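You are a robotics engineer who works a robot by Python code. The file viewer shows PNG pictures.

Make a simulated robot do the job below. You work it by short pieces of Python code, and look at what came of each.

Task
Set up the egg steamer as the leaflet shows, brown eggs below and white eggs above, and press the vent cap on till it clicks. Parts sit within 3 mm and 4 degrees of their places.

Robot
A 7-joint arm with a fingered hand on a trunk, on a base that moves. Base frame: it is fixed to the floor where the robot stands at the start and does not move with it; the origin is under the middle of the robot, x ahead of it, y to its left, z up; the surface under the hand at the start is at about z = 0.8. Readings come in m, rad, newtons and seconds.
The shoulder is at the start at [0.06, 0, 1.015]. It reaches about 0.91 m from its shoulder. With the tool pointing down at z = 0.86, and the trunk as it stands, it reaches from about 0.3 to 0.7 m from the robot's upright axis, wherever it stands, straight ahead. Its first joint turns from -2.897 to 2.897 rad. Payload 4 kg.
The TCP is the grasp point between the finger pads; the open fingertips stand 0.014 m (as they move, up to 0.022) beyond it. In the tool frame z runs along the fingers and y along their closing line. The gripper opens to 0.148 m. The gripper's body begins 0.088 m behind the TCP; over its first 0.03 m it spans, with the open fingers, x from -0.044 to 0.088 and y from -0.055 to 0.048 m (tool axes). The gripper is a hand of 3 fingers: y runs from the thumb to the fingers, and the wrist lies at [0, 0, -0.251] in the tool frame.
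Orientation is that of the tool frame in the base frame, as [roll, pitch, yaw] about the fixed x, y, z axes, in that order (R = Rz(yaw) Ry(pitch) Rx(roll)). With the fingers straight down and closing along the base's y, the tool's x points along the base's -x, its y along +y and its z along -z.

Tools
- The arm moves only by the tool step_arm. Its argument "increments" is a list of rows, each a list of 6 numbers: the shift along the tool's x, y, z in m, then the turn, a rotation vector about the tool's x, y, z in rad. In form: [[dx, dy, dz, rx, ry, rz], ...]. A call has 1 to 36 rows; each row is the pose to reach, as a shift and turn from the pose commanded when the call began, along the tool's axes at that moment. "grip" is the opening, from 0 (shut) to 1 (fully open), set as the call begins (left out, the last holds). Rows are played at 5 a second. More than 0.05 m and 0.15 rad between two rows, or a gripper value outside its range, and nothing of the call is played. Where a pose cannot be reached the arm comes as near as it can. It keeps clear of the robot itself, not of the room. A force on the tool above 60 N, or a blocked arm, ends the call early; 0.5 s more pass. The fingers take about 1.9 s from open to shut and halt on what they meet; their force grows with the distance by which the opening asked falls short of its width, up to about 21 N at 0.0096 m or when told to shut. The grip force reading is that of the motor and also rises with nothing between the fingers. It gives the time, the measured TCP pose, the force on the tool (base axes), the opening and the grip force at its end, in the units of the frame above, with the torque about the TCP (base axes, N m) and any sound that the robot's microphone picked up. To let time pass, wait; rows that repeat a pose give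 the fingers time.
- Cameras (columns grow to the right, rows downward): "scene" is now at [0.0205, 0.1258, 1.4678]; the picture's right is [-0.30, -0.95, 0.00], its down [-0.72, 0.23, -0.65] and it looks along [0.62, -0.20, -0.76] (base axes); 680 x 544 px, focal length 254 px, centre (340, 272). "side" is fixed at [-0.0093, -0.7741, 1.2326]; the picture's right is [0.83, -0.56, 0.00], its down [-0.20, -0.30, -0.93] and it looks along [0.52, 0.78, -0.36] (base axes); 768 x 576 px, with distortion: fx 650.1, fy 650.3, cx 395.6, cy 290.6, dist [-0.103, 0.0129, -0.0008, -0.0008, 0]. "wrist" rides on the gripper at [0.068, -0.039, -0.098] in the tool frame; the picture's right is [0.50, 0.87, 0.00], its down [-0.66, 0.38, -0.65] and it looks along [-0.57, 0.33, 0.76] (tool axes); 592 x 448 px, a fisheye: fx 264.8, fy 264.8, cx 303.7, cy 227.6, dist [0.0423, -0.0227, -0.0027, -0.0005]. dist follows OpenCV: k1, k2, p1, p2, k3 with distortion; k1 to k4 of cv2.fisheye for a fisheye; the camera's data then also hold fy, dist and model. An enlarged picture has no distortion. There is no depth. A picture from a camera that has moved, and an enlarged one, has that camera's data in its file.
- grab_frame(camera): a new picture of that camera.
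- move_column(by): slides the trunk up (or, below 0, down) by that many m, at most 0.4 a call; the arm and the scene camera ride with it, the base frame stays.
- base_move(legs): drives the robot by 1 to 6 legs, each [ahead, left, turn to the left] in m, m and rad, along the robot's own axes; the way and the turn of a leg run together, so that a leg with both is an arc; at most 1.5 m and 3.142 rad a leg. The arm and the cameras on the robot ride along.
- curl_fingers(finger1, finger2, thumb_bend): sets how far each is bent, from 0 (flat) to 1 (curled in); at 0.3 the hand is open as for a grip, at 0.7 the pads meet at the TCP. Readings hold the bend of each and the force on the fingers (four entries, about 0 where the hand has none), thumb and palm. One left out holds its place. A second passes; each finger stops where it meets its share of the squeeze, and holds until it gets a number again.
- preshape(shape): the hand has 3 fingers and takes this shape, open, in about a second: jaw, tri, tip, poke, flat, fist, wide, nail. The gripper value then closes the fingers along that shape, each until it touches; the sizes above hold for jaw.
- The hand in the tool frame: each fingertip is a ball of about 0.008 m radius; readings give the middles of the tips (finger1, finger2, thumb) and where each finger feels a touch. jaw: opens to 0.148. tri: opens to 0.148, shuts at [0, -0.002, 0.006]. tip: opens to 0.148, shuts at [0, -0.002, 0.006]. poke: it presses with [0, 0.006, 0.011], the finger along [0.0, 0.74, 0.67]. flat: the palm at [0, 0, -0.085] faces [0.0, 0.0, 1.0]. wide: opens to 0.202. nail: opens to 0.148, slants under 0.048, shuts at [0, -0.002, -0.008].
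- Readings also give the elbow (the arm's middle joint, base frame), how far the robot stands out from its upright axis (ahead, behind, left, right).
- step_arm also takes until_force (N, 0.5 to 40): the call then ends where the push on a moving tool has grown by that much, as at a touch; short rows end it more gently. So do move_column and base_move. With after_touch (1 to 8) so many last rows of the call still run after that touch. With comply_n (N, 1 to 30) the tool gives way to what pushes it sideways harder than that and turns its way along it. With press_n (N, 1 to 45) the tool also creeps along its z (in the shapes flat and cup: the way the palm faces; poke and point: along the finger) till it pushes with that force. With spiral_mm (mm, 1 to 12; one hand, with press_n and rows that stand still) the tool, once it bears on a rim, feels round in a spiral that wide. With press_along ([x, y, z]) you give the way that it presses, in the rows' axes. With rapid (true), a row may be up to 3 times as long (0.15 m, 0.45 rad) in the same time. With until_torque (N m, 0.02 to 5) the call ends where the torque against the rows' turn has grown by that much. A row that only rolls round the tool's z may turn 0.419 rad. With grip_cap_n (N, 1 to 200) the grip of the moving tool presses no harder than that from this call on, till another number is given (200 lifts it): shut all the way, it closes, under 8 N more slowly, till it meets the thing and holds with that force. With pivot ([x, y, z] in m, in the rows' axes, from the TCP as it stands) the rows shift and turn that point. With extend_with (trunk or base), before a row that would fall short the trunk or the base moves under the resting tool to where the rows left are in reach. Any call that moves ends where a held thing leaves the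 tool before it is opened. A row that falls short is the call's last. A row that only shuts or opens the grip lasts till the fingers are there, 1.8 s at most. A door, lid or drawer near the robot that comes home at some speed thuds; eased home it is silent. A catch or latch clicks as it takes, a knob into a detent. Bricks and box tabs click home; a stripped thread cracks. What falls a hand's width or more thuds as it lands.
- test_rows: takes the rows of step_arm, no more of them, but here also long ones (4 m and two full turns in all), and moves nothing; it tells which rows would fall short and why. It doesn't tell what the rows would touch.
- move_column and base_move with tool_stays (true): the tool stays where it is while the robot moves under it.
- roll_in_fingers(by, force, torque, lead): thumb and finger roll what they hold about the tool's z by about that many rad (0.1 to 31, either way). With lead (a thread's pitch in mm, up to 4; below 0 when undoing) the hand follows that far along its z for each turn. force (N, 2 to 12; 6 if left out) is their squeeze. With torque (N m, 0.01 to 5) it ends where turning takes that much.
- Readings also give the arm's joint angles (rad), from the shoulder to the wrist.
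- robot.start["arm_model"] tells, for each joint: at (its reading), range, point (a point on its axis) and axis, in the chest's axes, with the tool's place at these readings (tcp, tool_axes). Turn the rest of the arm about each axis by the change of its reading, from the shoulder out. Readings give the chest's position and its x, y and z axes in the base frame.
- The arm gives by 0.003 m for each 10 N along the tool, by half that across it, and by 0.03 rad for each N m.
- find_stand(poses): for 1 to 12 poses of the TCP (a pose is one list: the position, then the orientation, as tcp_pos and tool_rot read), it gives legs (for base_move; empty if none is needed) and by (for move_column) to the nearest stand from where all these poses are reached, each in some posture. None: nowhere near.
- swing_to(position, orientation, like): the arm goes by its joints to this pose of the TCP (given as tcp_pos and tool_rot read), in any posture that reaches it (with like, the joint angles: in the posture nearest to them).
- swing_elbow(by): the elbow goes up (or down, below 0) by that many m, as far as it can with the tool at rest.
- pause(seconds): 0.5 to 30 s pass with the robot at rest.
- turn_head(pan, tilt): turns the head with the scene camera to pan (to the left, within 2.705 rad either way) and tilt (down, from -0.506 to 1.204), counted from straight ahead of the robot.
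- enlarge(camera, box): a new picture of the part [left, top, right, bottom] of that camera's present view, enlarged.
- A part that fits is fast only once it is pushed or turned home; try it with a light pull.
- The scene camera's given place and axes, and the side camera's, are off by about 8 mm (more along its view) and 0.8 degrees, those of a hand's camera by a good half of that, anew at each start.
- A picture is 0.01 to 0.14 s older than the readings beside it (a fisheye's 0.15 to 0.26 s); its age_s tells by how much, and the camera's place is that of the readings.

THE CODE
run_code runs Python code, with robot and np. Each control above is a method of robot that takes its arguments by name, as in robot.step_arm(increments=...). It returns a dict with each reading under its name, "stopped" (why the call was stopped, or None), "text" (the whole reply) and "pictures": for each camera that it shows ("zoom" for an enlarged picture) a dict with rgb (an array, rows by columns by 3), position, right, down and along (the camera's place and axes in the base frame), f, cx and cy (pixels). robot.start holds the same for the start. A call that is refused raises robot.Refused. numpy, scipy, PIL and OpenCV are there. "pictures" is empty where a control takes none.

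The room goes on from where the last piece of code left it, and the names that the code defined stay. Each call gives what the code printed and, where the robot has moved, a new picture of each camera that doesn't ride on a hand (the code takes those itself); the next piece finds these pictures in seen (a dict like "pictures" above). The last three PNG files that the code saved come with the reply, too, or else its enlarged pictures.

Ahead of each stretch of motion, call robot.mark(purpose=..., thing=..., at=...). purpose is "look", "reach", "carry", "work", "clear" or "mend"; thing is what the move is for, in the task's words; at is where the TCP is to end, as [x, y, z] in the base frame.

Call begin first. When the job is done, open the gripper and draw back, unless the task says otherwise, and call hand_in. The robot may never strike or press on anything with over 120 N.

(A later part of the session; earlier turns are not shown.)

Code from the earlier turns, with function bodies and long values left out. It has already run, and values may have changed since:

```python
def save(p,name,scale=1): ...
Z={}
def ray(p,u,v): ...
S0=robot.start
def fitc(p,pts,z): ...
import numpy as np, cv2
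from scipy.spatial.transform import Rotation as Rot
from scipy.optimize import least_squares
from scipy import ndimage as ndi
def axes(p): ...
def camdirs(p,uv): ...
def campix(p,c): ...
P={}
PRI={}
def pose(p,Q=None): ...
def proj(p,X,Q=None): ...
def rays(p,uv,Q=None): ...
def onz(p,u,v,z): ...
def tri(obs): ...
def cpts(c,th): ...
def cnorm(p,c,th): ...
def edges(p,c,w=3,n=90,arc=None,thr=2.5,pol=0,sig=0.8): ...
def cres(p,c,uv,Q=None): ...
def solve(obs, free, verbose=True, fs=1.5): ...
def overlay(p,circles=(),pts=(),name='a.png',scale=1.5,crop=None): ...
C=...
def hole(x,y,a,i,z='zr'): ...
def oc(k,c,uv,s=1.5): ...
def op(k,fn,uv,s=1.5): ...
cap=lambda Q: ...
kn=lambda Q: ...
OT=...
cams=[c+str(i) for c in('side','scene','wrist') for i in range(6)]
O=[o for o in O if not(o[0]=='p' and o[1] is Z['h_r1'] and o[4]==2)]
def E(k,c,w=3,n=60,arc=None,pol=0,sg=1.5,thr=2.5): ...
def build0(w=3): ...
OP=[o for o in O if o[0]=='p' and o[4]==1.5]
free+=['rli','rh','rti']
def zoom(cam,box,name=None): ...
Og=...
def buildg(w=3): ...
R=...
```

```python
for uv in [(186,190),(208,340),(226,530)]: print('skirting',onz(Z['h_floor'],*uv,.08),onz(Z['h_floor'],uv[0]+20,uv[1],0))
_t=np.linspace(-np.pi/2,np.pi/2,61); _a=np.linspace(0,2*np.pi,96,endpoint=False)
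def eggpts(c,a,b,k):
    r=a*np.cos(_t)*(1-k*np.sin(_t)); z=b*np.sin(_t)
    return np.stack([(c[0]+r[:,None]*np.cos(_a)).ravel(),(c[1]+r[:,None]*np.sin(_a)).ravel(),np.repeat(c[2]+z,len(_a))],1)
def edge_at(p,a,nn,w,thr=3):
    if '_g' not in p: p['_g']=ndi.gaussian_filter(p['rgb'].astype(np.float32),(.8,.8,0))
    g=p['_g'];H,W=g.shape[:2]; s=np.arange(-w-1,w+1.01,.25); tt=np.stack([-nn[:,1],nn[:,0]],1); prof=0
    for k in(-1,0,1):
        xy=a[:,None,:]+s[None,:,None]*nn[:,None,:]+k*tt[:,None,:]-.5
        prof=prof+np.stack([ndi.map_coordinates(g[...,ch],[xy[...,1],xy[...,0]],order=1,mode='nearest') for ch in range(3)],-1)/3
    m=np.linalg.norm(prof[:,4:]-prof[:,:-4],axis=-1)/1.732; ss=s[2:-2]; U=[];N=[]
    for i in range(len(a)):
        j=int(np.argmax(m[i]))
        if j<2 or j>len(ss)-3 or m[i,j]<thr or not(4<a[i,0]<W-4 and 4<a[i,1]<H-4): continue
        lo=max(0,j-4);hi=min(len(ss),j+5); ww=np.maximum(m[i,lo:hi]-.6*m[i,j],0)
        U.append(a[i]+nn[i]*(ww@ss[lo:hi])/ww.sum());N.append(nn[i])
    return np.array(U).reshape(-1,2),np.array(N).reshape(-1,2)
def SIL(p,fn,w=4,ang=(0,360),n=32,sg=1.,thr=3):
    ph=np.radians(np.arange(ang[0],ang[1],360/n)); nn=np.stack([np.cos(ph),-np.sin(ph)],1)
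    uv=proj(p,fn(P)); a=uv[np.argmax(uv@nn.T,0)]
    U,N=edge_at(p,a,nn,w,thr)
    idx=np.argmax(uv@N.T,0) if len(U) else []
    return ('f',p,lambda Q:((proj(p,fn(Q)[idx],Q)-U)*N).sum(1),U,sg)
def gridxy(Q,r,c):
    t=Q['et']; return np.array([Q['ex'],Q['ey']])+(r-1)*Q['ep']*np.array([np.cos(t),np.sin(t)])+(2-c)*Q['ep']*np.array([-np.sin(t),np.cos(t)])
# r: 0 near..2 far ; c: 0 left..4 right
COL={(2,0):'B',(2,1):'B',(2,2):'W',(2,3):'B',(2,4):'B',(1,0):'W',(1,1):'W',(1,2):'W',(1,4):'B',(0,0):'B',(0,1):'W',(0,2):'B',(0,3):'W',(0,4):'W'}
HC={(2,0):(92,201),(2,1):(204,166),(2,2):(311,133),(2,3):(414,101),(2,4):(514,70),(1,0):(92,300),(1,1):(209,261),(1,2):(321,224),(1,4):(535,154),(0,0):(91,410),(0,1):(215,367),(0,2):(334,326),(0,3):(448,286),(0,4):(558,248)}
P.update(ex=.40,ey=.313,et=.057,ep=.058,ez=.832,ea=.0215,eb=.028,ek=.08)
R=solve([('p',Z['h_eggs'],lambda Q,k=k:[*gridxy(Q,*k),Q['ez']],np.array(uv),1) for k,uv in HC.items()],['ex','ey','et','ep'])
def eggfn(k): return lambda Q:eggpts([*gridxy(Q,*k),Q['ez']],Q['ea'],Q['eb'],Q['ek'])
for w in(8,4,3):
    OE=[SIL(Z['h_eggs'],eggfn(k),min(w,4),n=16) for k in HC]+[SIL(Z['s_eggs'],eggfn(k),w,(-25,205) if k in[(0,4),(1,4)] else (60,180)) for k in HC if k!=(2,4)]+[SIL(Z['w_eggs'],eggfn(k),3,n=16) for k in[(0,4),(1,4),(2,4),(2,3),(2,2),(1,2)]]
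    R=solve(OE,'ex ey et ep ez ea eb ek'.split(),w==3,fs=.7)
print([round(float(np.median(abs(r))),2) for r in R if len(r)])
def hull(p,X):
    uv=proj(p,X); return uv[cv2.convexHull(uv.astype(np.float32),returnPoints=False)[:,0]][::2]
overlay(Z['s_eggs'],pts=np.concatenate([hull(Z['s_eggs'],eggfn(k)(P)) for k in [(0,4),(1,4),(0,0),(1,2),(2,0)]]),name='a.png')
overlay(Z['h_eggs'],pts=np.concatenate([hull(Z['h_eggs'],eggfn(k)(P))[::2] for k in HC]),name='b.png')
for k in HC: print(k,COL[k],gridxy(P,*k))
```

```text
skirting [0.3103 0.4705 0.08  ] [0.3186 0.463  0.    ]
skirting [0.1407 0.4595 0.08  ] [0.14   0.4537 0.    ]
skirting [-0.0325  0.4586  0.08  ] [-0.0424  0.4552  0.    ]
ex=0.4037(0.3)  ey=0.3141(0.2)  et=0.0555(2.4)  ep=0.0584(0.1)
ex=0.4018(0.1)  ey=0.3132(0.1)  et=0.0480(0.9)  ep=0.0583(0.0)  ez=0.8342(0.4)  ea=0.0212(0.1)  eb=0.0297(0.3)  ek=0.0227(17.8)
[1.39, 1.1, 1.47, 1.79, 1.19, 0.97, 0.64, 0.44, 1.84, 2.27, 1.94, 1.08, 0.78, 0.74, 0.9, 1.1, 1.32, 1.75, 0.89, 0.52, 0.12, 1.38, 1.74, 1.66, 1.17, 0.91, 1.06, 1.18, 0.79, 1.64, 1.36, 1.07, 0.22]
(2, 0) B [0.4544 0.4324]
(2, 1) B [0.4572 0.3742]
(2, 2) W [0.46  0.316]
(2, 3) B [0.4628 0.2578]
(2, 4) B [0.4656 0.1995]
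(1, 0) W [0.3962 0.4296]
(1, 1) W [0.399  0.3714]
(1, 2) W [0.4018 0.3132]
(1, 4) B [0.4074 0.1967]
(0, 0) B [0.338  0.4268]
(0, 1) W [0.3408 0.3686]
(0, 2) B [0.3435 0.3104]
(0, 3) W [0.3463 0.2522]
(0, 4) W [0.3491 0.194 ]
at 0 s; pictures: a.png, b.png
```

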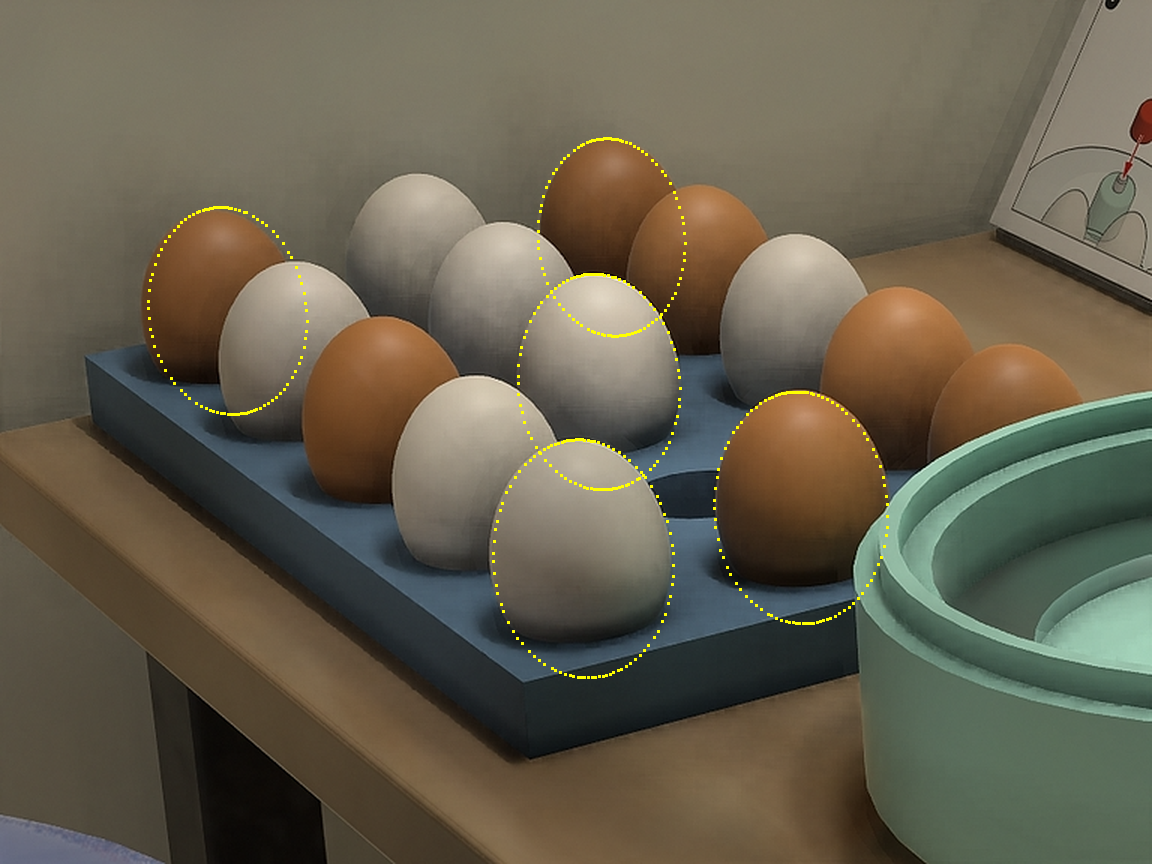

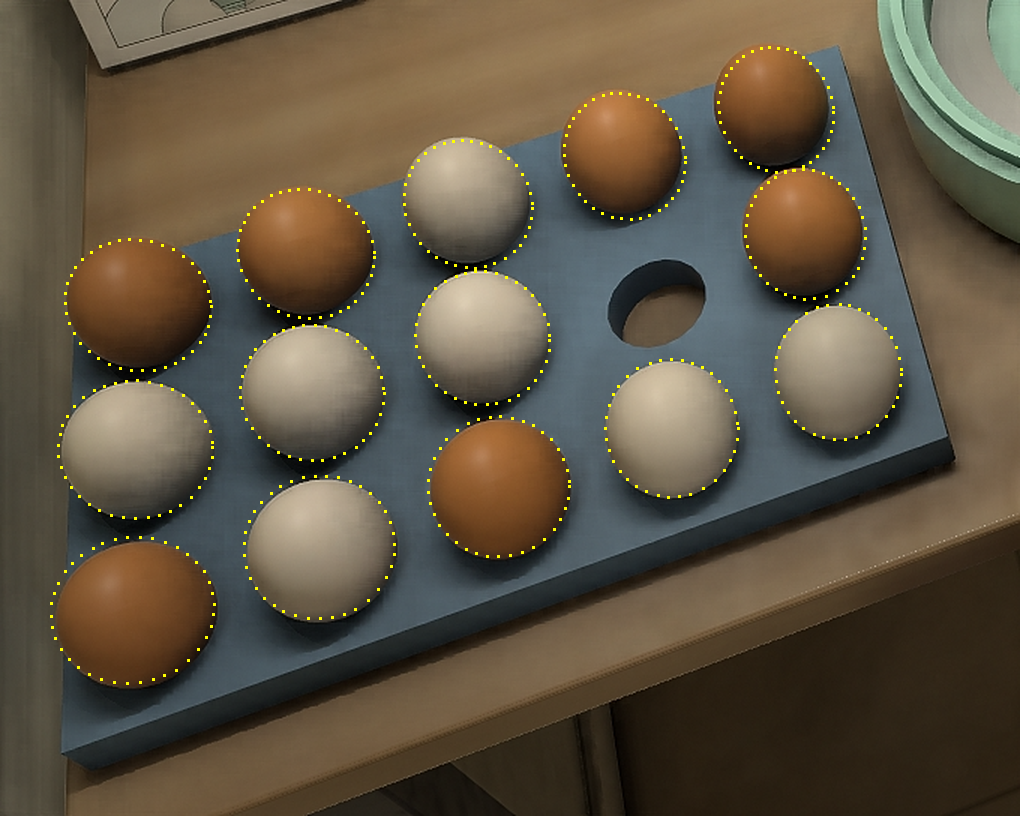

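```python
def cylpts(x,y,z0,z1,r,f=0.0):
    zs=[z0,z0+f*.3,z0+f,z1-f,z1-f*.3,z1]; rs=[r-f,r-f*.3,r,r,r-f*.3,r-f]
    return np.concatenate([cpts((x,y,z,q),_a) for z,q in zip(zs,rs)])
def zat(p,u,v,xy):
    o,d=rays(p,[(u,v)]);d=d[0]; t=((np.array(xy)-o[:2])@d[:2])/(d[:2]@d[:2]); return o+t*d
def wid(p,u1,u2,v,xy): return np.linalg.norm(zat(p,u1,v,xy)-zat(p,u2,v,xy))
# tray: bottom edge on the table
C['trb']=lambda Q:(Q['tx'],Q['ty'],Q['zt'],Q['rto']-.0005)
R=solve([E('s_tray','tro',3),E('s_tray','tri',3),('c',Z['s_tray'],C['trb'],np.array([(420.,518),(200,455),(600,473)]),2),('c',Z['w_left'],C['tro'],np.array([(191,140.),(160,173),(60,120)]),2)],['tx','ty','ztr','rto','rti'])
print(R[2:]);T=(P['tx'],P['ty'])
print('post top',zat(Z['s_tray'],377,221,T),'base',zat(Z['s_tray'],375,296,T),'dia',wid(Z['s_tray'],335,418,250,T))
A=(P['ax'],P['ay'])
print('knob top',zat(Z['s_r1'],380,146,A),'head bottom',zat(Z['s_r1'],380,176,A),'head dia',wid(Z['s_r1'],335,425,160,A),'stem',wid(Z['s_r1'],346,412,250,A))
print('dome pin top',tri([(Z['s_dome'],389,70),(Z['w_left'],228,574)]))
print('dome knob top',tri([(Z['s_dome'],386,91),(Z['w_left'],233,572)]))
D=tri([(Z['s_dome'],389,70),(Z['w_left'],228,574)])[0][:2]
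print('knob bottom',zat(Z['s_dome'],377,153,D),'dia',wid(Z['s_dome'],327,435,125,D),'pin',wid(Z['s_dome'],371,406,80,D))
K=(P['kx'],P['ky']); print('cap dia',wid(Z['s_r1'],607,676,65,K),zat(Z['s_r1'],642,46,K),zat(Z['s_r1'],640,82,K))
B=(P['bx'],P['by']); print('recess floor far edge',zat(Z['s_base'],375,216,np.array(B)+P['rf']*(np.array(B)-[-.0093,-.7741])/np.linalg.norm(np.array(B)-[-.0093,-.7741])))
zoom('side',[440,315,504,363],'a.png'); zoom('side',[620,295,700,355],'b.png'); zoom('side',[300,215,400,290],'c.png')
```

```text
tx=0.3860(0.2)  ty=-0.3646(0.2)  ztr=0.8131(0.2)  rto=0.0587(0.1)  rti=0.0531(0.1)
[array([-0.7189,  6.5328, -0.7174]), array([ 0.3306,  0.7527, -1.3658])]
post top [ 0.3858 -0.3643  0.8215] base [ 0.3862 -0.3647  0.8039] dia 0.01617575408560647
knob top [ 0.414  -0.1681  0.8513] head bottom [ 0.4141 -0.1682  0.8423] head dia 0.024044804047148614 stem 0.017842255734179597
dome pin top (array([ 0.7468, -0.2909,  0.9021]), [0.8, 0.8])
dome knob top (array([ 0.7475, -0.291 ,  0.8955]), [0.1, 0.1])
knob bottom [ 0.7472 -0.2915  0.8739] dia 0.03226876453846251 pin 0.010380328566301089
cap dia 0.021610545931952583 [ 0.5636 -0.0978  0.8135] [ 0.5636 -0.0977  0.8009]
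recess floor far edge [0.4994 0.1048 0.8318]
at 0 s; pictures: a.png, b.png, c.png
```

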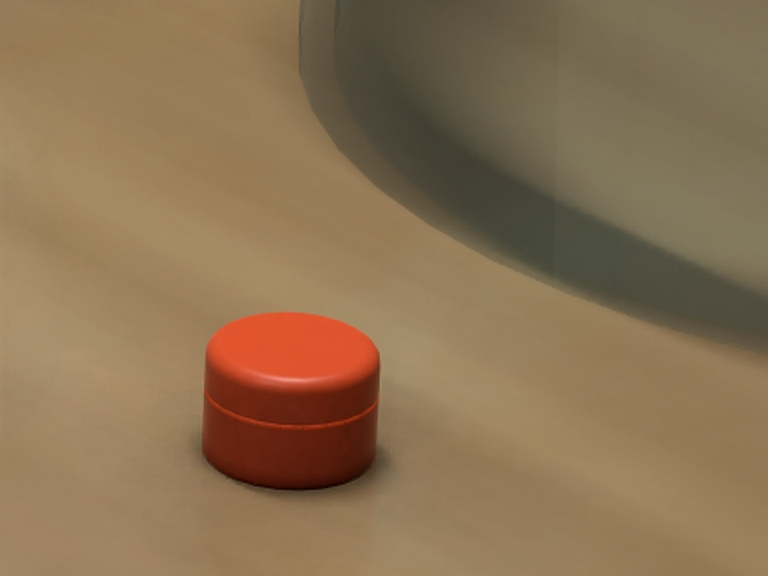

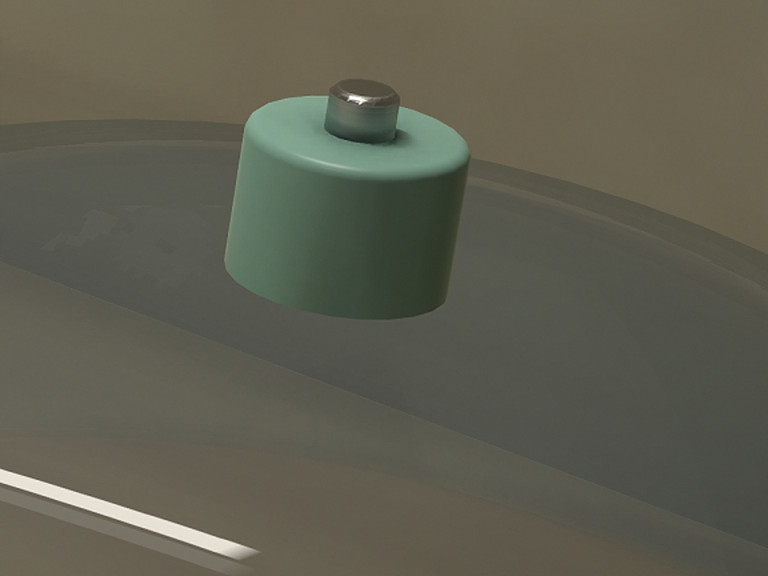

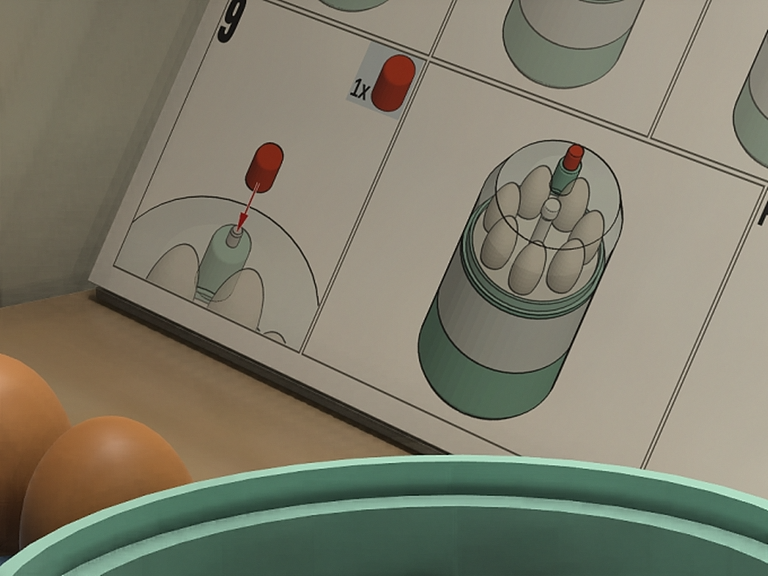

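```python
src2='''
from scipy.spatial.transform import Slerp
RD=np.diag([-1.,1,-1])
def ori(psi,tilt=0.,toward=0.):
    # psi: yaw (deg); the wrist leans by tilt (deg) toward the azimuth toward (deg)
    a=np.radians(toward); ax=np.array([-np.sin(a),np.cos(a),0])
    return Rot.from_rotvec(ax*np.radians(tilt)).as_matrix()@Rot.from_euler('z',psi,degrees=True).as_matrix()@RD
def meas(r): return np.array(r['tcp_pos'],float),Rot.from_euler('xyz',r['tool_rot']).as_matrix()
def plan(p0,R0,wps,acc=.45,wmax=.68):
    # wps: (pos,R,vmax,blend); corners are rounded; returns poses at 5 a second
    pts=[np.array(p0,float)]+[np.array(w[0],float) for w in wps]; Rs=[R0]+[w[1] for w in wps]; n=len(wps)
    L=[max(np.linalg.norm(pts[i+1]-pts[i]),1e-6) for i in range(n)]
    U=np.linspace(0,n,400*n+1); sl=Slerp(np.arange(n+1),Rot.from_matrix(Rs))
    X=np.stack([np.interp(U,np.arange(n+1),[q[k] for q in pts]) for k in range(3)],1)
    for i in range(1,n):
        b=wps[i-1][3]
        if b<=0: continue
        fa=min(b/L[i-1],.5 if i>1 else .95); fb=min(b/L[i],.5 if i<n-1 else .95)
        A=pts[i]+(pts[i-1]-pts[i])*fa; B=pts[i]+(pts[i+1]-pts[i])*fb
        m=(U>=i-fa)&(U<=i+fb); t=np.interp(U[m],[i-fa,i,i+fb],[0,.5,1])[:,None]
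        X[m]=(1-t)**2*A+2*t*(1-t)*pts[i]+t*t*B
    seg=np.minimum(U.astype(int),n-1); RR=sl(U)
    ds=np.linalg.norm(np.diff(X,axis=0),axis=1); da=(RR[:-1].inv()*RR[1:]).magnitude()
    vm=np.array([wps[s][2] for s in seg[:-1]])
    de=np.maximum(np.maximum(ds,da*.15),1e-9); v=de/np.maximum(np.maximum(ds/vm,da/wmax),1e-9)
    v=np.r_[0,np.minimum(v[:-1],v[1:]),0]
    for i in range(len(de)): v[i+1]=min(v[i+1],np.sqrt(v[i]**2+2*acc*de[i]))
    for i in range(len(de)-1,-1,-1): v[i]=min(v[i],np.sqrt(v[i+1]**2+2*acc*de[i]))
    T=np.r_[0,np.cumsum(2*de/np.maximum(v[:-1]+v[1:],1e-9))]
    N=max(1,int(np.ceil(T[-1]/.2))); uu=np.interp(np.arange(1,N+1)*T[-1]/N,T,U); uu[-1]=n
    return [(np.array([np.interp(u,U,X[:,k]) for k in range(3)]),sl(u).as_matrix()) for u in uu]
def torows(poses):
    p0,R0=ST['p'],ST['R']
    return [[float(x) for x in np.r_[R0.T@(p-p0),Rot.from_matrix(R0.T@R).as_rotvec()]] for p,R in poses]
def brief(r,lab=''):
    p,R=meas(r); e=Rot.from_matrix(R@ST['R'].T).as_rotvec()
    print(lab,'t=%.1f'%r['t'],'tcp',p,'err mm',np.round((p-ST['p'])*1000,1),'mrad',np.round(e*1000,0),'F',r['wrist_force'],'T',r['wrist_torque'],'open',r['opening'],'gf',r['grasp_force'],'ff',r['finger forces'],'stop',r['stopped'])
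    ex=[l for l in r['text'].split(chr(10)) if l.split(':')[0] not in KN]
    if ex: print('   ',ex)
KN=set(l.split(':')[0] for l in robot.start['text'].split(chr(10)))
def play(poses,lab='',**kw):
    r=robot.step_arm(increments=torows(poses),**kw); ST['r']=r; LOG.append((lab,{k:v for k,v in r.items() if k!='pictures'}))
    if r['stopped'] or 'press_n' in kw: ST['p'],ST['R']=meas(r)[0],poses[-1][1]
    else: ST['p'],ST['R']=poses[-1][0].copy(),poses[-1][1]
    brief(r,lab); return r
def go(wps,lab='',hold=0,**kw):
    ps=plan(ST['p'],ST['R'],wps); return play(ps+[ps[-1]]*hold,lab,**kw)
def test(wps):
    ps=plan(ST['p'],ST['R'],wps); r=robot.test_rows(increments=torows(ps)); print(len(ps),'rows',r['text'][:600]); return ps
def grip(g,lab='grip',**kw): return play([(ST['p'],ST['R'])],lab,grip=g,**kw)
def mark(purpose,thing,at): robot.mark(purpose=purpose,thing=thing,at=[float(a) for a in at])
def wtips(r=None):
    r=r or ST['r']; p,R=meas(r); return p+np.array(r['fingertips'])@R.T
def zoomat(cam,X,half,name=None,ref=None):
    ref=ref or dict(robot.grab_frame(camera=cam)['pictures'][cam],cam=cam)
    u,v=proj(ref,X)[0]; H,W=ref['rgb'].shape[:2]; asp=1. if cam=='wrist' else H/W
    hw=half*ref['f']/np.linalg.norm(np.array(X)-ref['position']); hw=min(max(hw,W/12. if cam!='wrist' else 20),W/2-1,(H/2-1)/asp); hh=hw*asp
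    u=min(max(u,hw),W-hw); v=min(max(v,hh),H-hh)
    return zoom(cam,[round(u-hw),round(v-hh),round(u+hw),round(v+hh)],name)
def frame(cam,name=None,scale=1):
    p=dict(robot.grab_frame(camera=cam)['pictures'][cam],cam=cam)
    if name: save(p,name,scale)
    return p
'''
open('mot.py','w').write(src2); exec(src2)
LOG=[]; ST=dict(r=S0); ST['p'],ST['R']=np.array([.4225,.060,1.1005]),ori(0)
T=np.array([P['tx'],P['ty']])
w=[([*T,.94],ori(-45),.23,.06),([*T,.865],ori(-45),.12,0)]
ps=test(w)
mark('reach','water tray',[*T,.82])
r=go(w,'to tray',grip=.24)
print(r['fingertips'],r['joint angles'],r['chest position'],r['bend'])
Z['w1']=frame('wrist','a.png',1.5)
Z['s_h1']=zoomat('side',[*T,.9],.15,'b.png')
```

```text
15 rows every row is in reach
fingertips at the last pose, as now bent (base frame): [[0.365, -0.285, 0.859], [0.465, -0.385, 0.859], [0.328, -0.422, 0.859]]
to tray t=3.4 tcp [ 0.3859 -0.3632  0.8642] err mm [-0.1  1.4 -0.8] mrad [-2.  3.  4.] F [0.4, 0.3, 0.1] T [0.01, 0.0, -0.02] open 0.0351 gf 0.0 ff [0.0, 0.1, 0.0, 0.0, 0.0, 0.1] stop None
    ["joints allow a turn about the tool's z of: [5.411, -2.094]"]
[[0.0214, 0.0135, 0.0063], [-0.0226, 0.0129, 0.006], [0.0003, -0.0252, 0.0059]] [0.684, 0.567, -0.208, 1.662, 0.134, 0.929, -1.731] [0.0006, -0.0003, 1.0152] [0.61, 0.61, 0.6]
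at 3 s; pictures: scene, side, a.png, b.png
```

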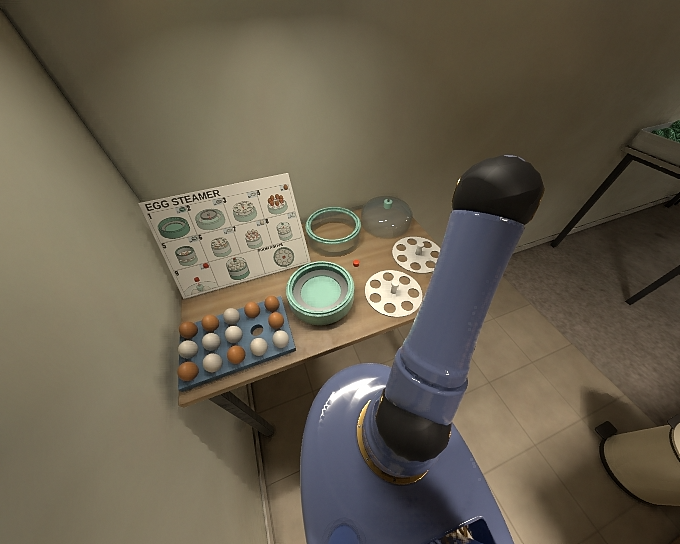

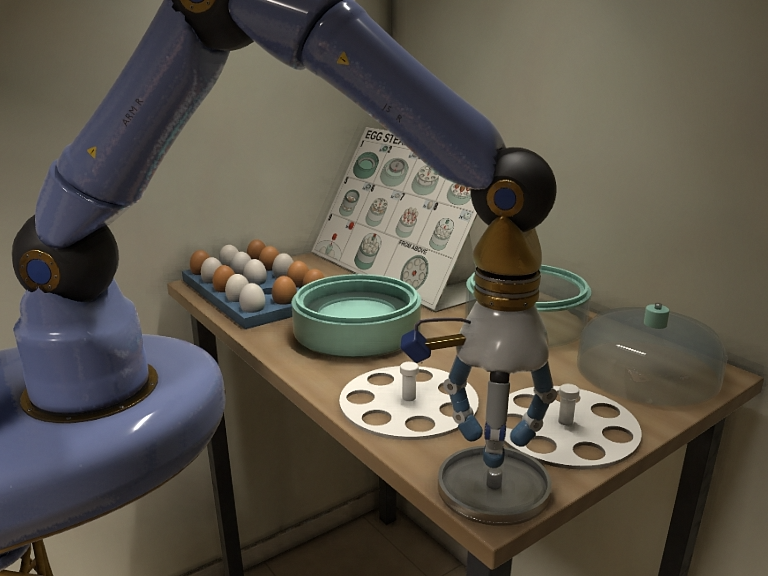

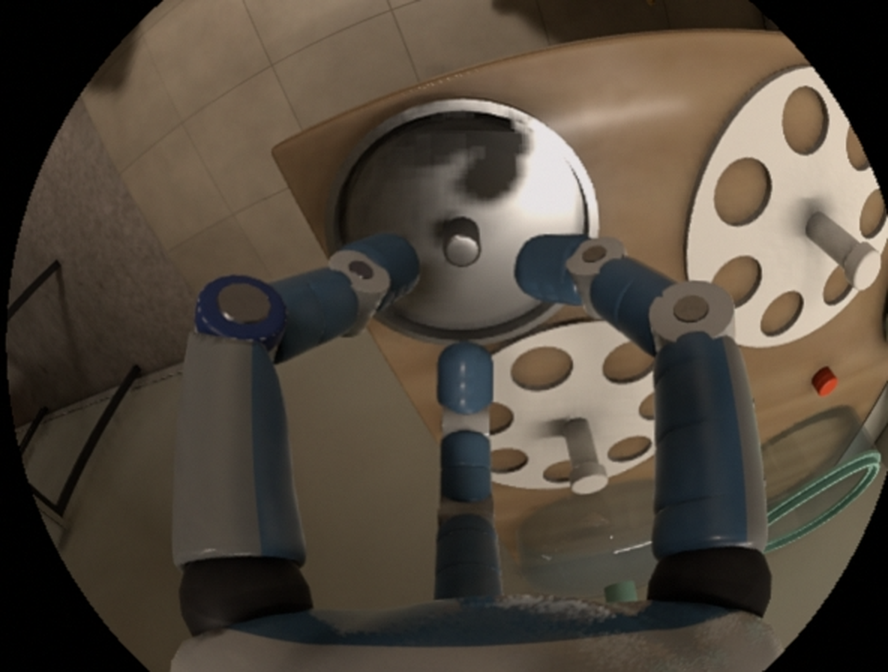

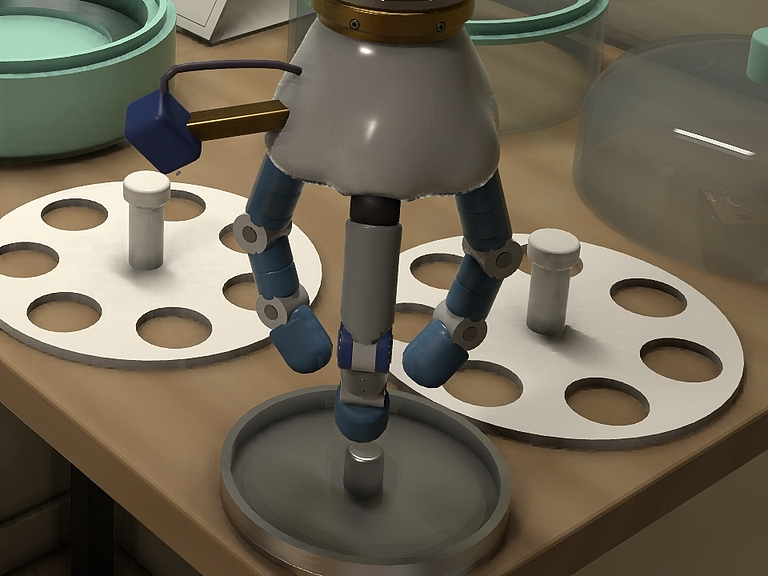

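```python
def newshot(name,pics,st=.0005,sr=.001):
    for p in pics: p['shot']=name
    for i in range(6): P['%s_%d'%(name,i)]=0.; PRI['%s_%d'%(name,i)]=(0.,st if i<3 else sr)
    return ['%s_%d'%(name,i) for i in range(6)]
Z['w1_tray']=zoom('wrist',[205,50,410,245],'a.png')
Z['w1_r2']=zoom('wrist',[300,200,450,350])
Z['w1_r1']=zoom('wrist',[440,30,592,240])
Z['h_r2']=zoom('scene',[350,225,460,322],'b.png')
Z['h_dome']=zoom('scene',[300,180,420,276],'c.png')
SH=newshot('w0',[Z[k] for k in Z if k.startswith('w_') or k=='w0'])+newshot('w1',[Z[k] for k in Z if k.startswith('w1')])
def holes(k,n,w=3,nn=12,sg=1.5,idx=range(7)): return [E(k,'h%d%d'%(n,i),w,n=nn,sg=sg) for i in idx]
def build1(w):
    return [E('w1_tray','tro',w),E('w1_tray','tri',w,arc=[(100,260)]),E('w1','r1',w),E('w1','r2',w),E('w1_r1','r1',w),E('w1_r2','r2',w),E('h_r2','r1',3),E('h_r2','r2',3)]+holes('w1',1,w)+holes('w1',2,w)+holes('w1_r1',1,w)+holes('w1_r2',2,w)+holes('h_r2',1)+holes('h_r2',2)
overlay(Z['w1'],[C[c](P) for c in C],name='c.png',scale=2)
```

```text
at 3 s; pictures: a.png, b.png, c.png
```

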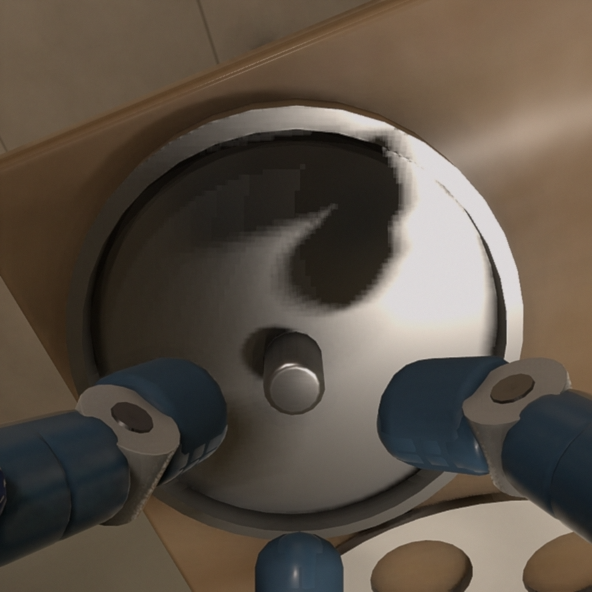

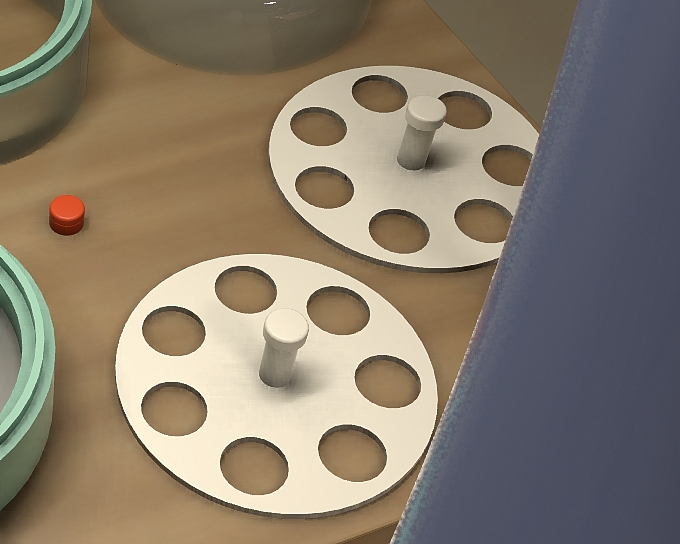

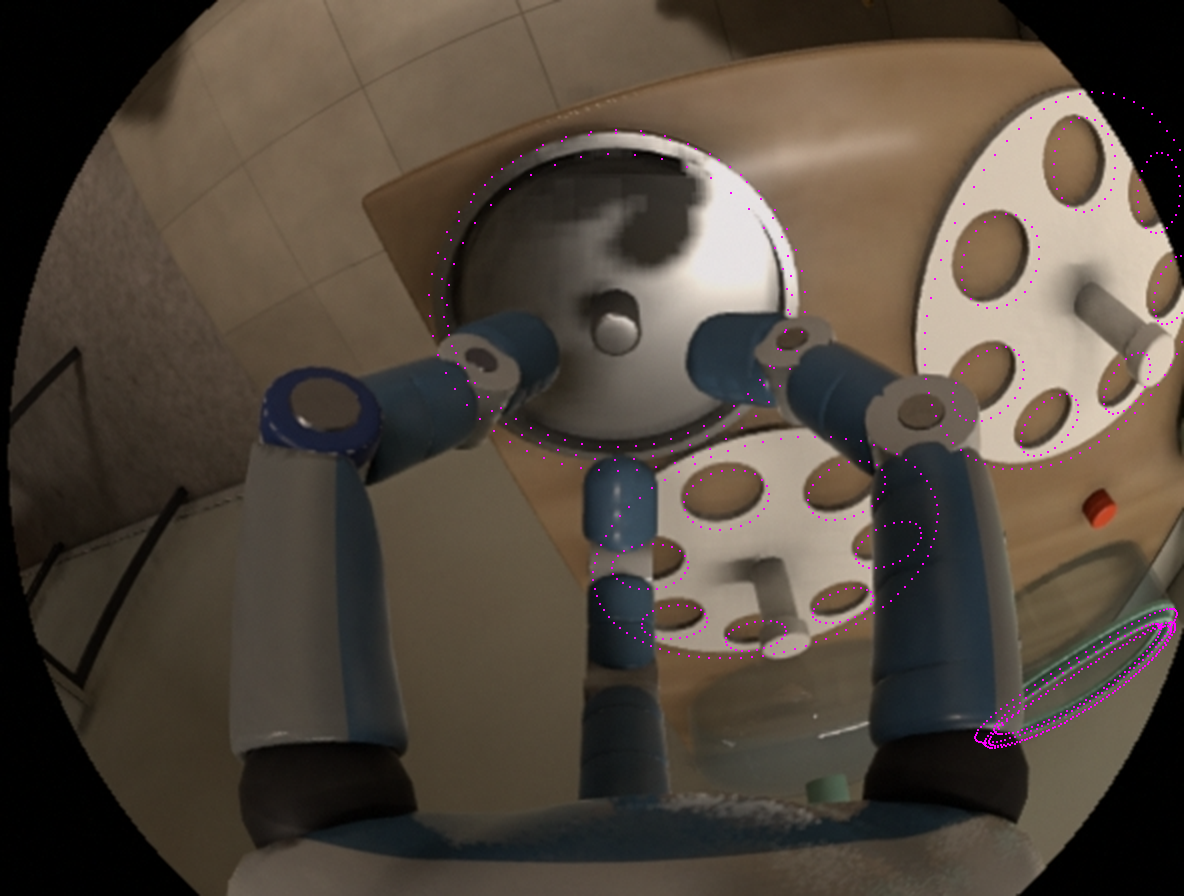

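```python
Om=[]
for n,i,uv in [(1,4,(990,256)),(1,3,(1073,160)),(1,6,(1043,418)),(2,1,(722,491)),(2,6,(840,598))]:
    pr=[np.linalg.norm(proj(Z['w1'],C['h%d%d'%(n,j)](P)[:3])[0]-np.array(uv)/2) for j in range(7)]; j=int(np.argmin(pr))
    Om.append(('p',Z['w1'],lambda Q,n=n,j=j:C['h%d%d'%(n,j)](Q)[:3],np.array(uv)/2,.2))
Om.append(('c',Z['w1_tray'],C['tro'],np.array([(300.,105),(523,310),(300,538),(67,320)]),.5))
PRI.pop('ztr',None)
free=cams+SH+'bx by zl rlo rli zs rso rsi zf rf ax ay aa cx_ cy_ ca zr Rr Rh rh tx ty ztr rto rti gx gy zg kx ky zk zkn'.split()
O0=build0()[:-0 or None]; O0=[o for o in O0 if o[1] is not Z['h_hand']]+buildg()
R=solve(O0+OP+OT+Om,free,False,fs=2)
for it in range(2):
    O0=[o for o in build0() if o[1] is not Z['h_hand']]+buildg(); O1=build1(2)
    R=solve(O0+O1+OP+OT,free,it==1,fs=.5)
print([round(float(np.median(abs(r))),2) for r in R if len(r)])
overlay(Z['w1'],[C[c](P) for c in C],pts=proj(Z['w1'],wtips()),name='c.png',scale=2)
overlay(Z['s_h1'],[C[c](P) for c in C],pts=proj(Z['s_h1'],wtips()),name='b.png',scale=1.5)
```

```text
side0=-0.0016(2.4)  side1=0.0004(1.5)  side2=0.0011(2.2)  side3=-0.0077(0.4)  side4=0.0001(2.5)  side5=0.0031(1.0)  scene0=0.0035(1.3)  scene1=0.0075(1.1)  scene2=-0.0023(1.6)  scene3=0.0077(1.1)  scene4=0.0119(2.0)  scene5=-0.0138(2.1)  wrist0=-0.0037(1.2)  wrist1=0.0014(2.6)  wrist2=0.0020(3.2)  wrist3=0.0032(1.0)  wrist4=-0.0014(2.0)  wrist5=0.0001(2.2)  w0_0=-0.0000(0.5)  w0_1=0.0001(0.5)  w0_2=-0.0028(3.8)  w0_3=0.0000(0.9)  w0_4=-0.0004(1.1)  w0_5=-0.0000(0.8)  w1_0=-0.0000(0.5)  w1_1=-0.0001(0.6)  w1_2=0.0011(3.7)  w1_3=0.0002(1.0)  w1_4=0.0002(0.9)  w1_5=0.0001(0.8)  bx=0.4679(1.4)  by=0.0532(1.4)  zl=0.8644(1.7)  rlo=0.0955(0.3)  rli=0.0911(0.3)  zs=0.8564(1.7)  rso=0.1014(0.3)  rsi=0.0839(0.3)  zf=0.8364(1.8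)  rf=0.0614(0.2)  ax=0.4146(1.4)  ay=-0.1688(1.2)  aa=1.6273(2.8)  cx_=0.5406(2.0)  cy_=-0.3241(1.5)  ca=1.6273(2.8)  zr=0.8034(1.9)  Rr=0.0900(0.3)  Rh=0.0630(0.2)  rh=0.0183(0.1)  tx=0.3867(1.7)  ty=-0.3658(1.4)  ztr=0.8114(1.9)  rto=0.0589(0.2)  rti=0.0532(0.2)  gx=0.7255(2.2)  gy=-0.0643(1.9)  zg=0.8704(1.7)  kx=0.5648(1.9)  ky=-0.0981(1.6)  zk=0.8119(1.9)  zkn=0.8499(1.8)
[0.09, 0.1, 0.11, 0.06, 0.11, 0.16, 0.11, 0.1, 0.21, 0.34, 0.12, 0.1, 0.11, 0.09, 0.09, 0.11, 0.3, 0.98, 0.08, 0.07, 0.08, 0.08, 0.07, 0.14, 0.05, 0.1, 0.1, 0.1, 0.14, 0.05, 0.11, 0.12, 0.1, 0.08, 0.1, 0.13, 0.1, 0.12, 0.12, 0.1, 0.13, 0.18, 0.08, 0.09, 0.14, 0.16, 0.06, 0.08, 0.13, 0.09, 0.18, 0.03, 0.08, 0.07, 0.09, 0.11, 0.06, 0.12, 0.13, 0.23, 0.85, 0.14, 0.35, 0.1, 0.13, 0.07, 0.04, 0.26, 0.22, 0.17, 0.16, 0.15, 0.17, 0.32, 0.26, 0.4, 0.15, 0.45, 0.43, 0.36, 0.37, 0.08, 0.12, 0.04, 0.1, 0.16, 0.17, 0.13, 0.05, 0.04, 0.09, 0.1, 0.08, 0.09, 0.05, 0.06, 0.05, 0.04, 0.04, 0.03, 0.06, 0.04, 0.05, 0.06, 0.04, 0.06, 0.05, 0.09, 0.03, 0.17, 0.23, 1.79, 0.22, 1.32, 0.16, 1.16, 1.22, 0.98, 3.81, 1.96]
at 3 s; pictures: c.png, b.png
```

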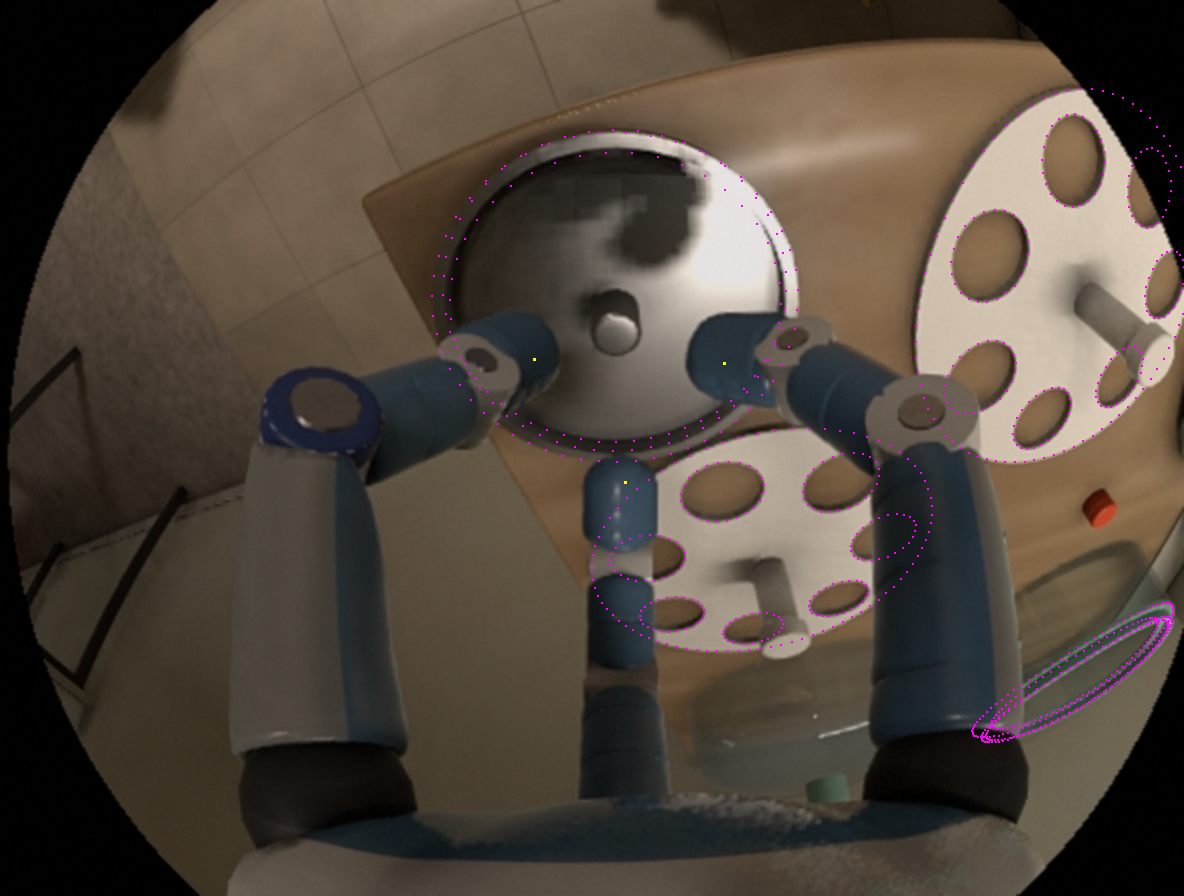

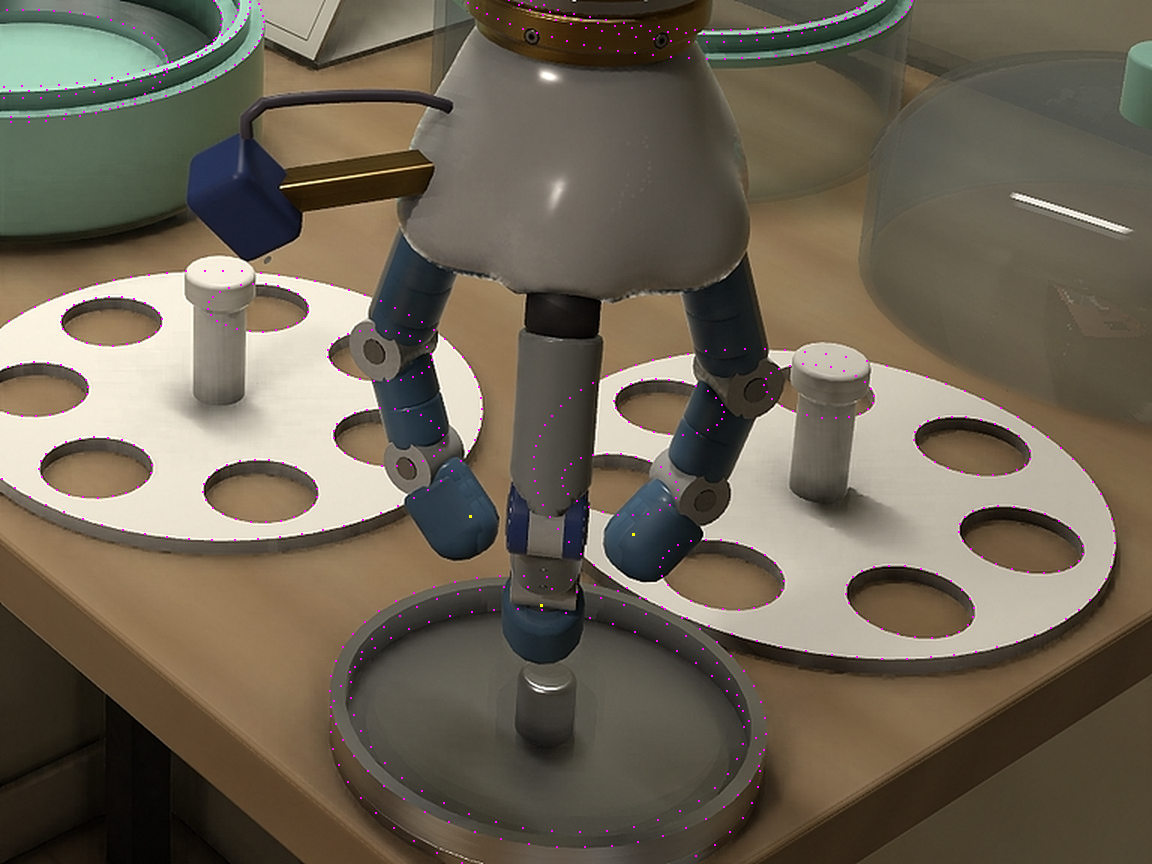

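```python
def solve(obs,free,verbose=True,fs=1.5,nfev=30):
    def res(x,parts=False):
        Q=dict(P);Q.update(zip(free,x));R=[]
        for kind,p,fn,uv,sg in obs:
            if len(uv)==0: R.append(np.zeros(0)); continue
            if kind=='c': R.append(cres(p,fn(Q),np.array(uv,float),Q)/sg)
            elif kind=='p': R.append((proj(p,np.array(fn(Q),float),Q)-np.array(uv,float)).ravel()/sg)
            else: R.append(np.atleast_1d(fn(Q))/sg)
        if parts: return R
        r=np.concatenate(R); r=np.sign(r)*fs*np.sqrt(np.log1p((r/fs)**2))
        return np.r_[r,[(Q[k]-PRI[k][0])/PRI[k][1] for k in free if k in PRI]]
    s=least_squares(res,np.array([P[k] for k in free]),x_scale=1e-3,max_nfev=nfev,ftol=1e-5)
    P.update(zip(free,map(float,s.x)))
    sd=np.sqrt(np.diag(np.linalg.pinv(s.jac.T@s.jac)))
    if verbose: print('  '.join('%s=%.4f(%.1f)'%(k,P[k],1000*e) for k,e in zip(free,sd)))
    return [r*o[4] for r,o in zip(res(s.x,True),obs)]
FD={0:30.,1:150.,2:270.}   # finger azimuths in the tool frame
def toolpose(r,shot,Q):
    p,R=meas(r)
    if shot and shot+'_0' in Q: p=p+np.array([Q[shot+'_%d'%i] for i in range(3)])
    return p,R
def disc(r,shot,f,j,side):
    def fn(Q):
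        p,R=toolpose(r,shot,Q); a=np.radians(FD[f]); e=np.array([np.cos(a),np.sin(a),0]); t=np.array([-np.sin(a),np.cos(a),0])
        return p+R@(e*Q[j+'r']+np.array([0,0,Q[j+'z']])+side*t*Q[j[0]+'w'])
    return fn
P.update(m0r=.07,m0z=-.045,d0r=.08,d0z=-.012,mw=.011,dw=.010)
def pickdisc(k,r,shot,f,j,uv,sg):
    fns=[disc(r,shot,f,j,s) for s in(1,-1)]; o=pose(Z[k])[0]
    fn=min(fns,key=lambda g:np.linalg.norm(g(P)-o)); return ('p',Z[k],fn,np.array(uv,float),sg)
OD=[pickdisc('w_ring',S0,'w0',2,'d0',(134,28),3),pickdisc('w_ring',S0,'w0',2,'m0',(85,258),4),
 pickdisc('w_eggs',S0,'w0',0,'d0',(553/1.5,500/1.5),2),pickdisc('w_eggs',S0,'w0',0,'m0',(643/1.5,709/1.5),3),
 pickdisc('s_hand',S0,'w0',0,'m0',(217,395),1),pickdisc('s_hand',S0,'w0',0,'d0',(194,473),1),pickdisc('s_hand',S0,'w0',2,'m0',(437,406),1.5),pickdisc('s_hand',S0,'w0',2,'d0',(460,493),1.5),
 pickdisc('h_hand',S0,'w0',2,'d0',(463,270),1.5),pickdisc('h_hand',S0,'w0',1,'m0',(119,171),2),pickdisc('h_hand',S0,'w0',1,'d0',(115,226),2),pickdisc('h_hand',S0,'w0',0,'m0',(222,359),2),pickdisc('h_hand',S0,'w0',0,'d0',(221,452),2)]
hp=['m0r','m0z','d0r','d0z','mw','dw']
R=solve(OD,hp,fs=20);print(np.round(R,1).tolist())
OT2=[(a,b,c,d,12) for a,b,c,d,e in OT]
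R=solve(O0+O1+OP+OT2+OD,free+hp,fs=1.5)
print(np.round(R[-13:],1).tolist()); print(np.round(R[-18:-13],1).tolist())
print([round(float(np.median(abs(r))),2) for r in R if len(r)])
```

```text
m0r=0.0660(0.2)  m0z=-0.0493(0.2)  d0r=0.0784(0.2)  d0z=-0.0175(0.3)  mw=0.0094(0.3)  dw=0.0082(0.3)
[[7.0, 6.2], [-2.2, 8.1], [6.6, -1.2], [1.0, -2.7], [0.0, 0.3], [-1.8, 1.3], [0.6, 1.4], [-1.9, 0.8], [-1.0, 1.1], [-0.7, 3.9], [-0.1, 1.0], [3.3, -0.5], [1.2, -2.8]]
side0=-0.0001(1.2)  side1=0.0008(1.9)  side2=-0.0014(1.4)  side3=-0.0079(0.4)  side4=0.0018(1.4)  side5=0.0039(0.6)  scene0=0.0041(1.0)  scene1=0.0073(1.5)  scene2=-0.0049(1.8)  scene3=0.0084(0.9)  scene4=0.0137(1.2)  scene5=-0.0124(1.2)  wrist0=-0.0039(0.2)  wrist1=0.0011(1.4)  wrist2=0.0025(1.6)  wrist3=0.0033(0.9)  wrist4=-0.0034(1.3)  wrist5=0.0012(1.3)  w0_0=-0.0002(0.5)  w0_1=0.0006(0.5)  w0_2=-0.0012(0.4)  w0_3=0.0001(0.8)  w0_4=0.0002(0.8)  w0_5=0.0001(0.8)  w1_0=0.0002(0.5)  w1_1=-0.0006(0.5)  w1_2=0.0012(0.4)  w1_3=-0.0002(0.8)  w1_4=-0.0002(0.8)  w1_5=-0.0000(0.8)  bx=0.4680(0.7)  by=0.0542(0.5)  zl=0.8638(2.1)  rlo=0.0958(0.2)  rli=0.0914(0.2)  zs=0.8558(2.1)  rso=0.1018(0.2)  rsi=0.0842(0.2)  zf=0.8357(2.1)  rf=0.0616(0.1)  ax=0.4149(0.5)  ay=-0.1688(0.4)  aa=1.6294(1.7)  cx_=0.5417(0.7)  cy_=-0.3243(0.6)  ca=1.6292(1.7)  zr=0.8026(2.1)  Rr=0.0903(0.2)  Rh=0.0633(0.1)  rh=0.0184(0.0)  tx=0.3873(0.6)  ty=-0.3664(0.5)  ztr=0.8106(2.1)  rto=0.0591(0.1)  rti=0.0534(0.1)  gx=0.7268(0.9)  gy=-0.0631(0.7)  zg=0.8698(2.1)  kx=0.5655(0.9)  ky=-0.0975(0.7)  zk=0.8112(2.2)  zkn=0.8492(2.1)  m0r=0.0662(0.3)  m0z=-0.0482(2.1)  d0r=0.0790(0.3)  d0z=-0.0165(2.1)  mw=0.0092(0.5)  dw=0.0078(0.4)
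[[1.6, 3.1], [-2.0, 3.0], [8.8, -1.6], [-0.0, -4.7], [0.5, -0.3], [-2.2, 0.3], [1.1, 0.8], [-0.5, 0.0], [0.1, 0.3], [0.7, 3.6], [1.1, -0.2], [3.1, -0.4], [0.0, -2.5]]
[[2.7, -0.9], [0.3, -1.3], [4.0, -0.4], [5.0, 6.0], [-1.1, 2.5]]
[0.12, 0.11, 0.14, 0.07, 0.12, 0.15, 0.11, 0.11, 0.21, 0.3, 0.12, 0.11, 0.12, 0.09, 0.14, 0.07, 0.28, 0.98, 0.09, 0.07, 0.08, 0.09, 0.06, 0.15, 0.05, 0.09, 0.09, 0.09, 0.13, 0.04, 0.13, 0.13, 0.14, 0.11, 0.08, 0.13, 0.15, 0.11, 0.1, 0.12, 0.14, 0.26, 0.08, 0.11, 0.14, 0.16, 0.08, 0.12, 0.15, 0.09, 0.16, 0.04, 0.09, 0.07, 0.1, 0.15, 0.07, 0.07, 0.1, 0.27, 0.72, 0.13, 0.37, 0.11, 0.21, 0.08, 0.05, 0.26, 0.2, 0.18, 0.15, 0.12, 0.16, 0.31, 0.27, 0.41, 0.18, 0.47, 0.43, 0.36, 0.35, 0.07, 0.14, 0.09, 0.09, 0.11, 0.17, 0.13, 0.03, 0.07, 0.15, 0.12, 0.07, 0.12, 0.07, 0.06, 0.05, 0.07, 0.02, 0.02, 0.06, 0.04, 0.04, 0.08, 0.03, 0.08, 0.04, 0.07, 0.05, 0.27, 0.32, 1.73, 0.29, 1.22, 0.23, 1.77, 0.82, 2.2, 5.49, 1.77, 2.38, 2.48, 5.21, 2.37, 0.41, 1.24, 0.96, 0.25, 0.22, 2.19, 0.66, 1.76, 1.23]
at 3 s; pictures: none, as the robot has not moved
```

```python
def shotoff(s): return np.array([P['%s_%d'%(s,i)] for i in range(3)])
def target_cmd(X,shot):
    # command that brings the tool to the model point X, by the picture taken at the present pose
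    return ST['p']+np.array(X)-(meas(ST['r'])[0]+shotoff(shot))
t=target_cmd([P['tx'],P['ty'],.8155],'w1'); print(t)
Rt=ST['R']
ps=[(np.array([t[0],t[1],z]),Rt) for z in(.858,.848,.838,.830,.824,.821,.819,.817,.8155,.814,.8125,.811)]
r=play(ps,'down',until_force=2.0)
print(r['fingertips'])
Z['s_t']=zoomat('side',[t[0],t[1],.82],.06,'a.png'); frame('wrist','b.png',1.5)
```

```text
[ 0.3872 -0.3672  0.8151]
down t=6.2 tcp [ 0.3872 -0.3659  0.8192] err mm [0. 0. 0.] mrad [-3.  2.  4.] F [0.3, -0.4, 0.6] T [0.03, -0.03, 0.01] open 0.0355 gf 0.1 ff [0.6, 0.5, 0.0, 0.0, 0.1, 0.1] stop stopped in row 8: the force on the tool changed by as much as was asked; the commanded pose now lies on the row's line, as far along as the tool got
    ['touch: [[0.0202, 0.0137, 0.0147], [-0.0204, 0.0131, 0.0144], -]', "joints allow a turn about the tool's z of: [5.411, -2.094]", "stopped in row 8: the force on the tool changed by as much as was asked; the commanded pose now lies on the row's line, as far along as the tool got"]
[[0.0214, 0.0135, 0.0063], [-0.0226, 0.0129, 0.006], [0.0003, -0.0252, 0.0059]]
at 6 s; pictures: scene, side, a.png, b.png
```

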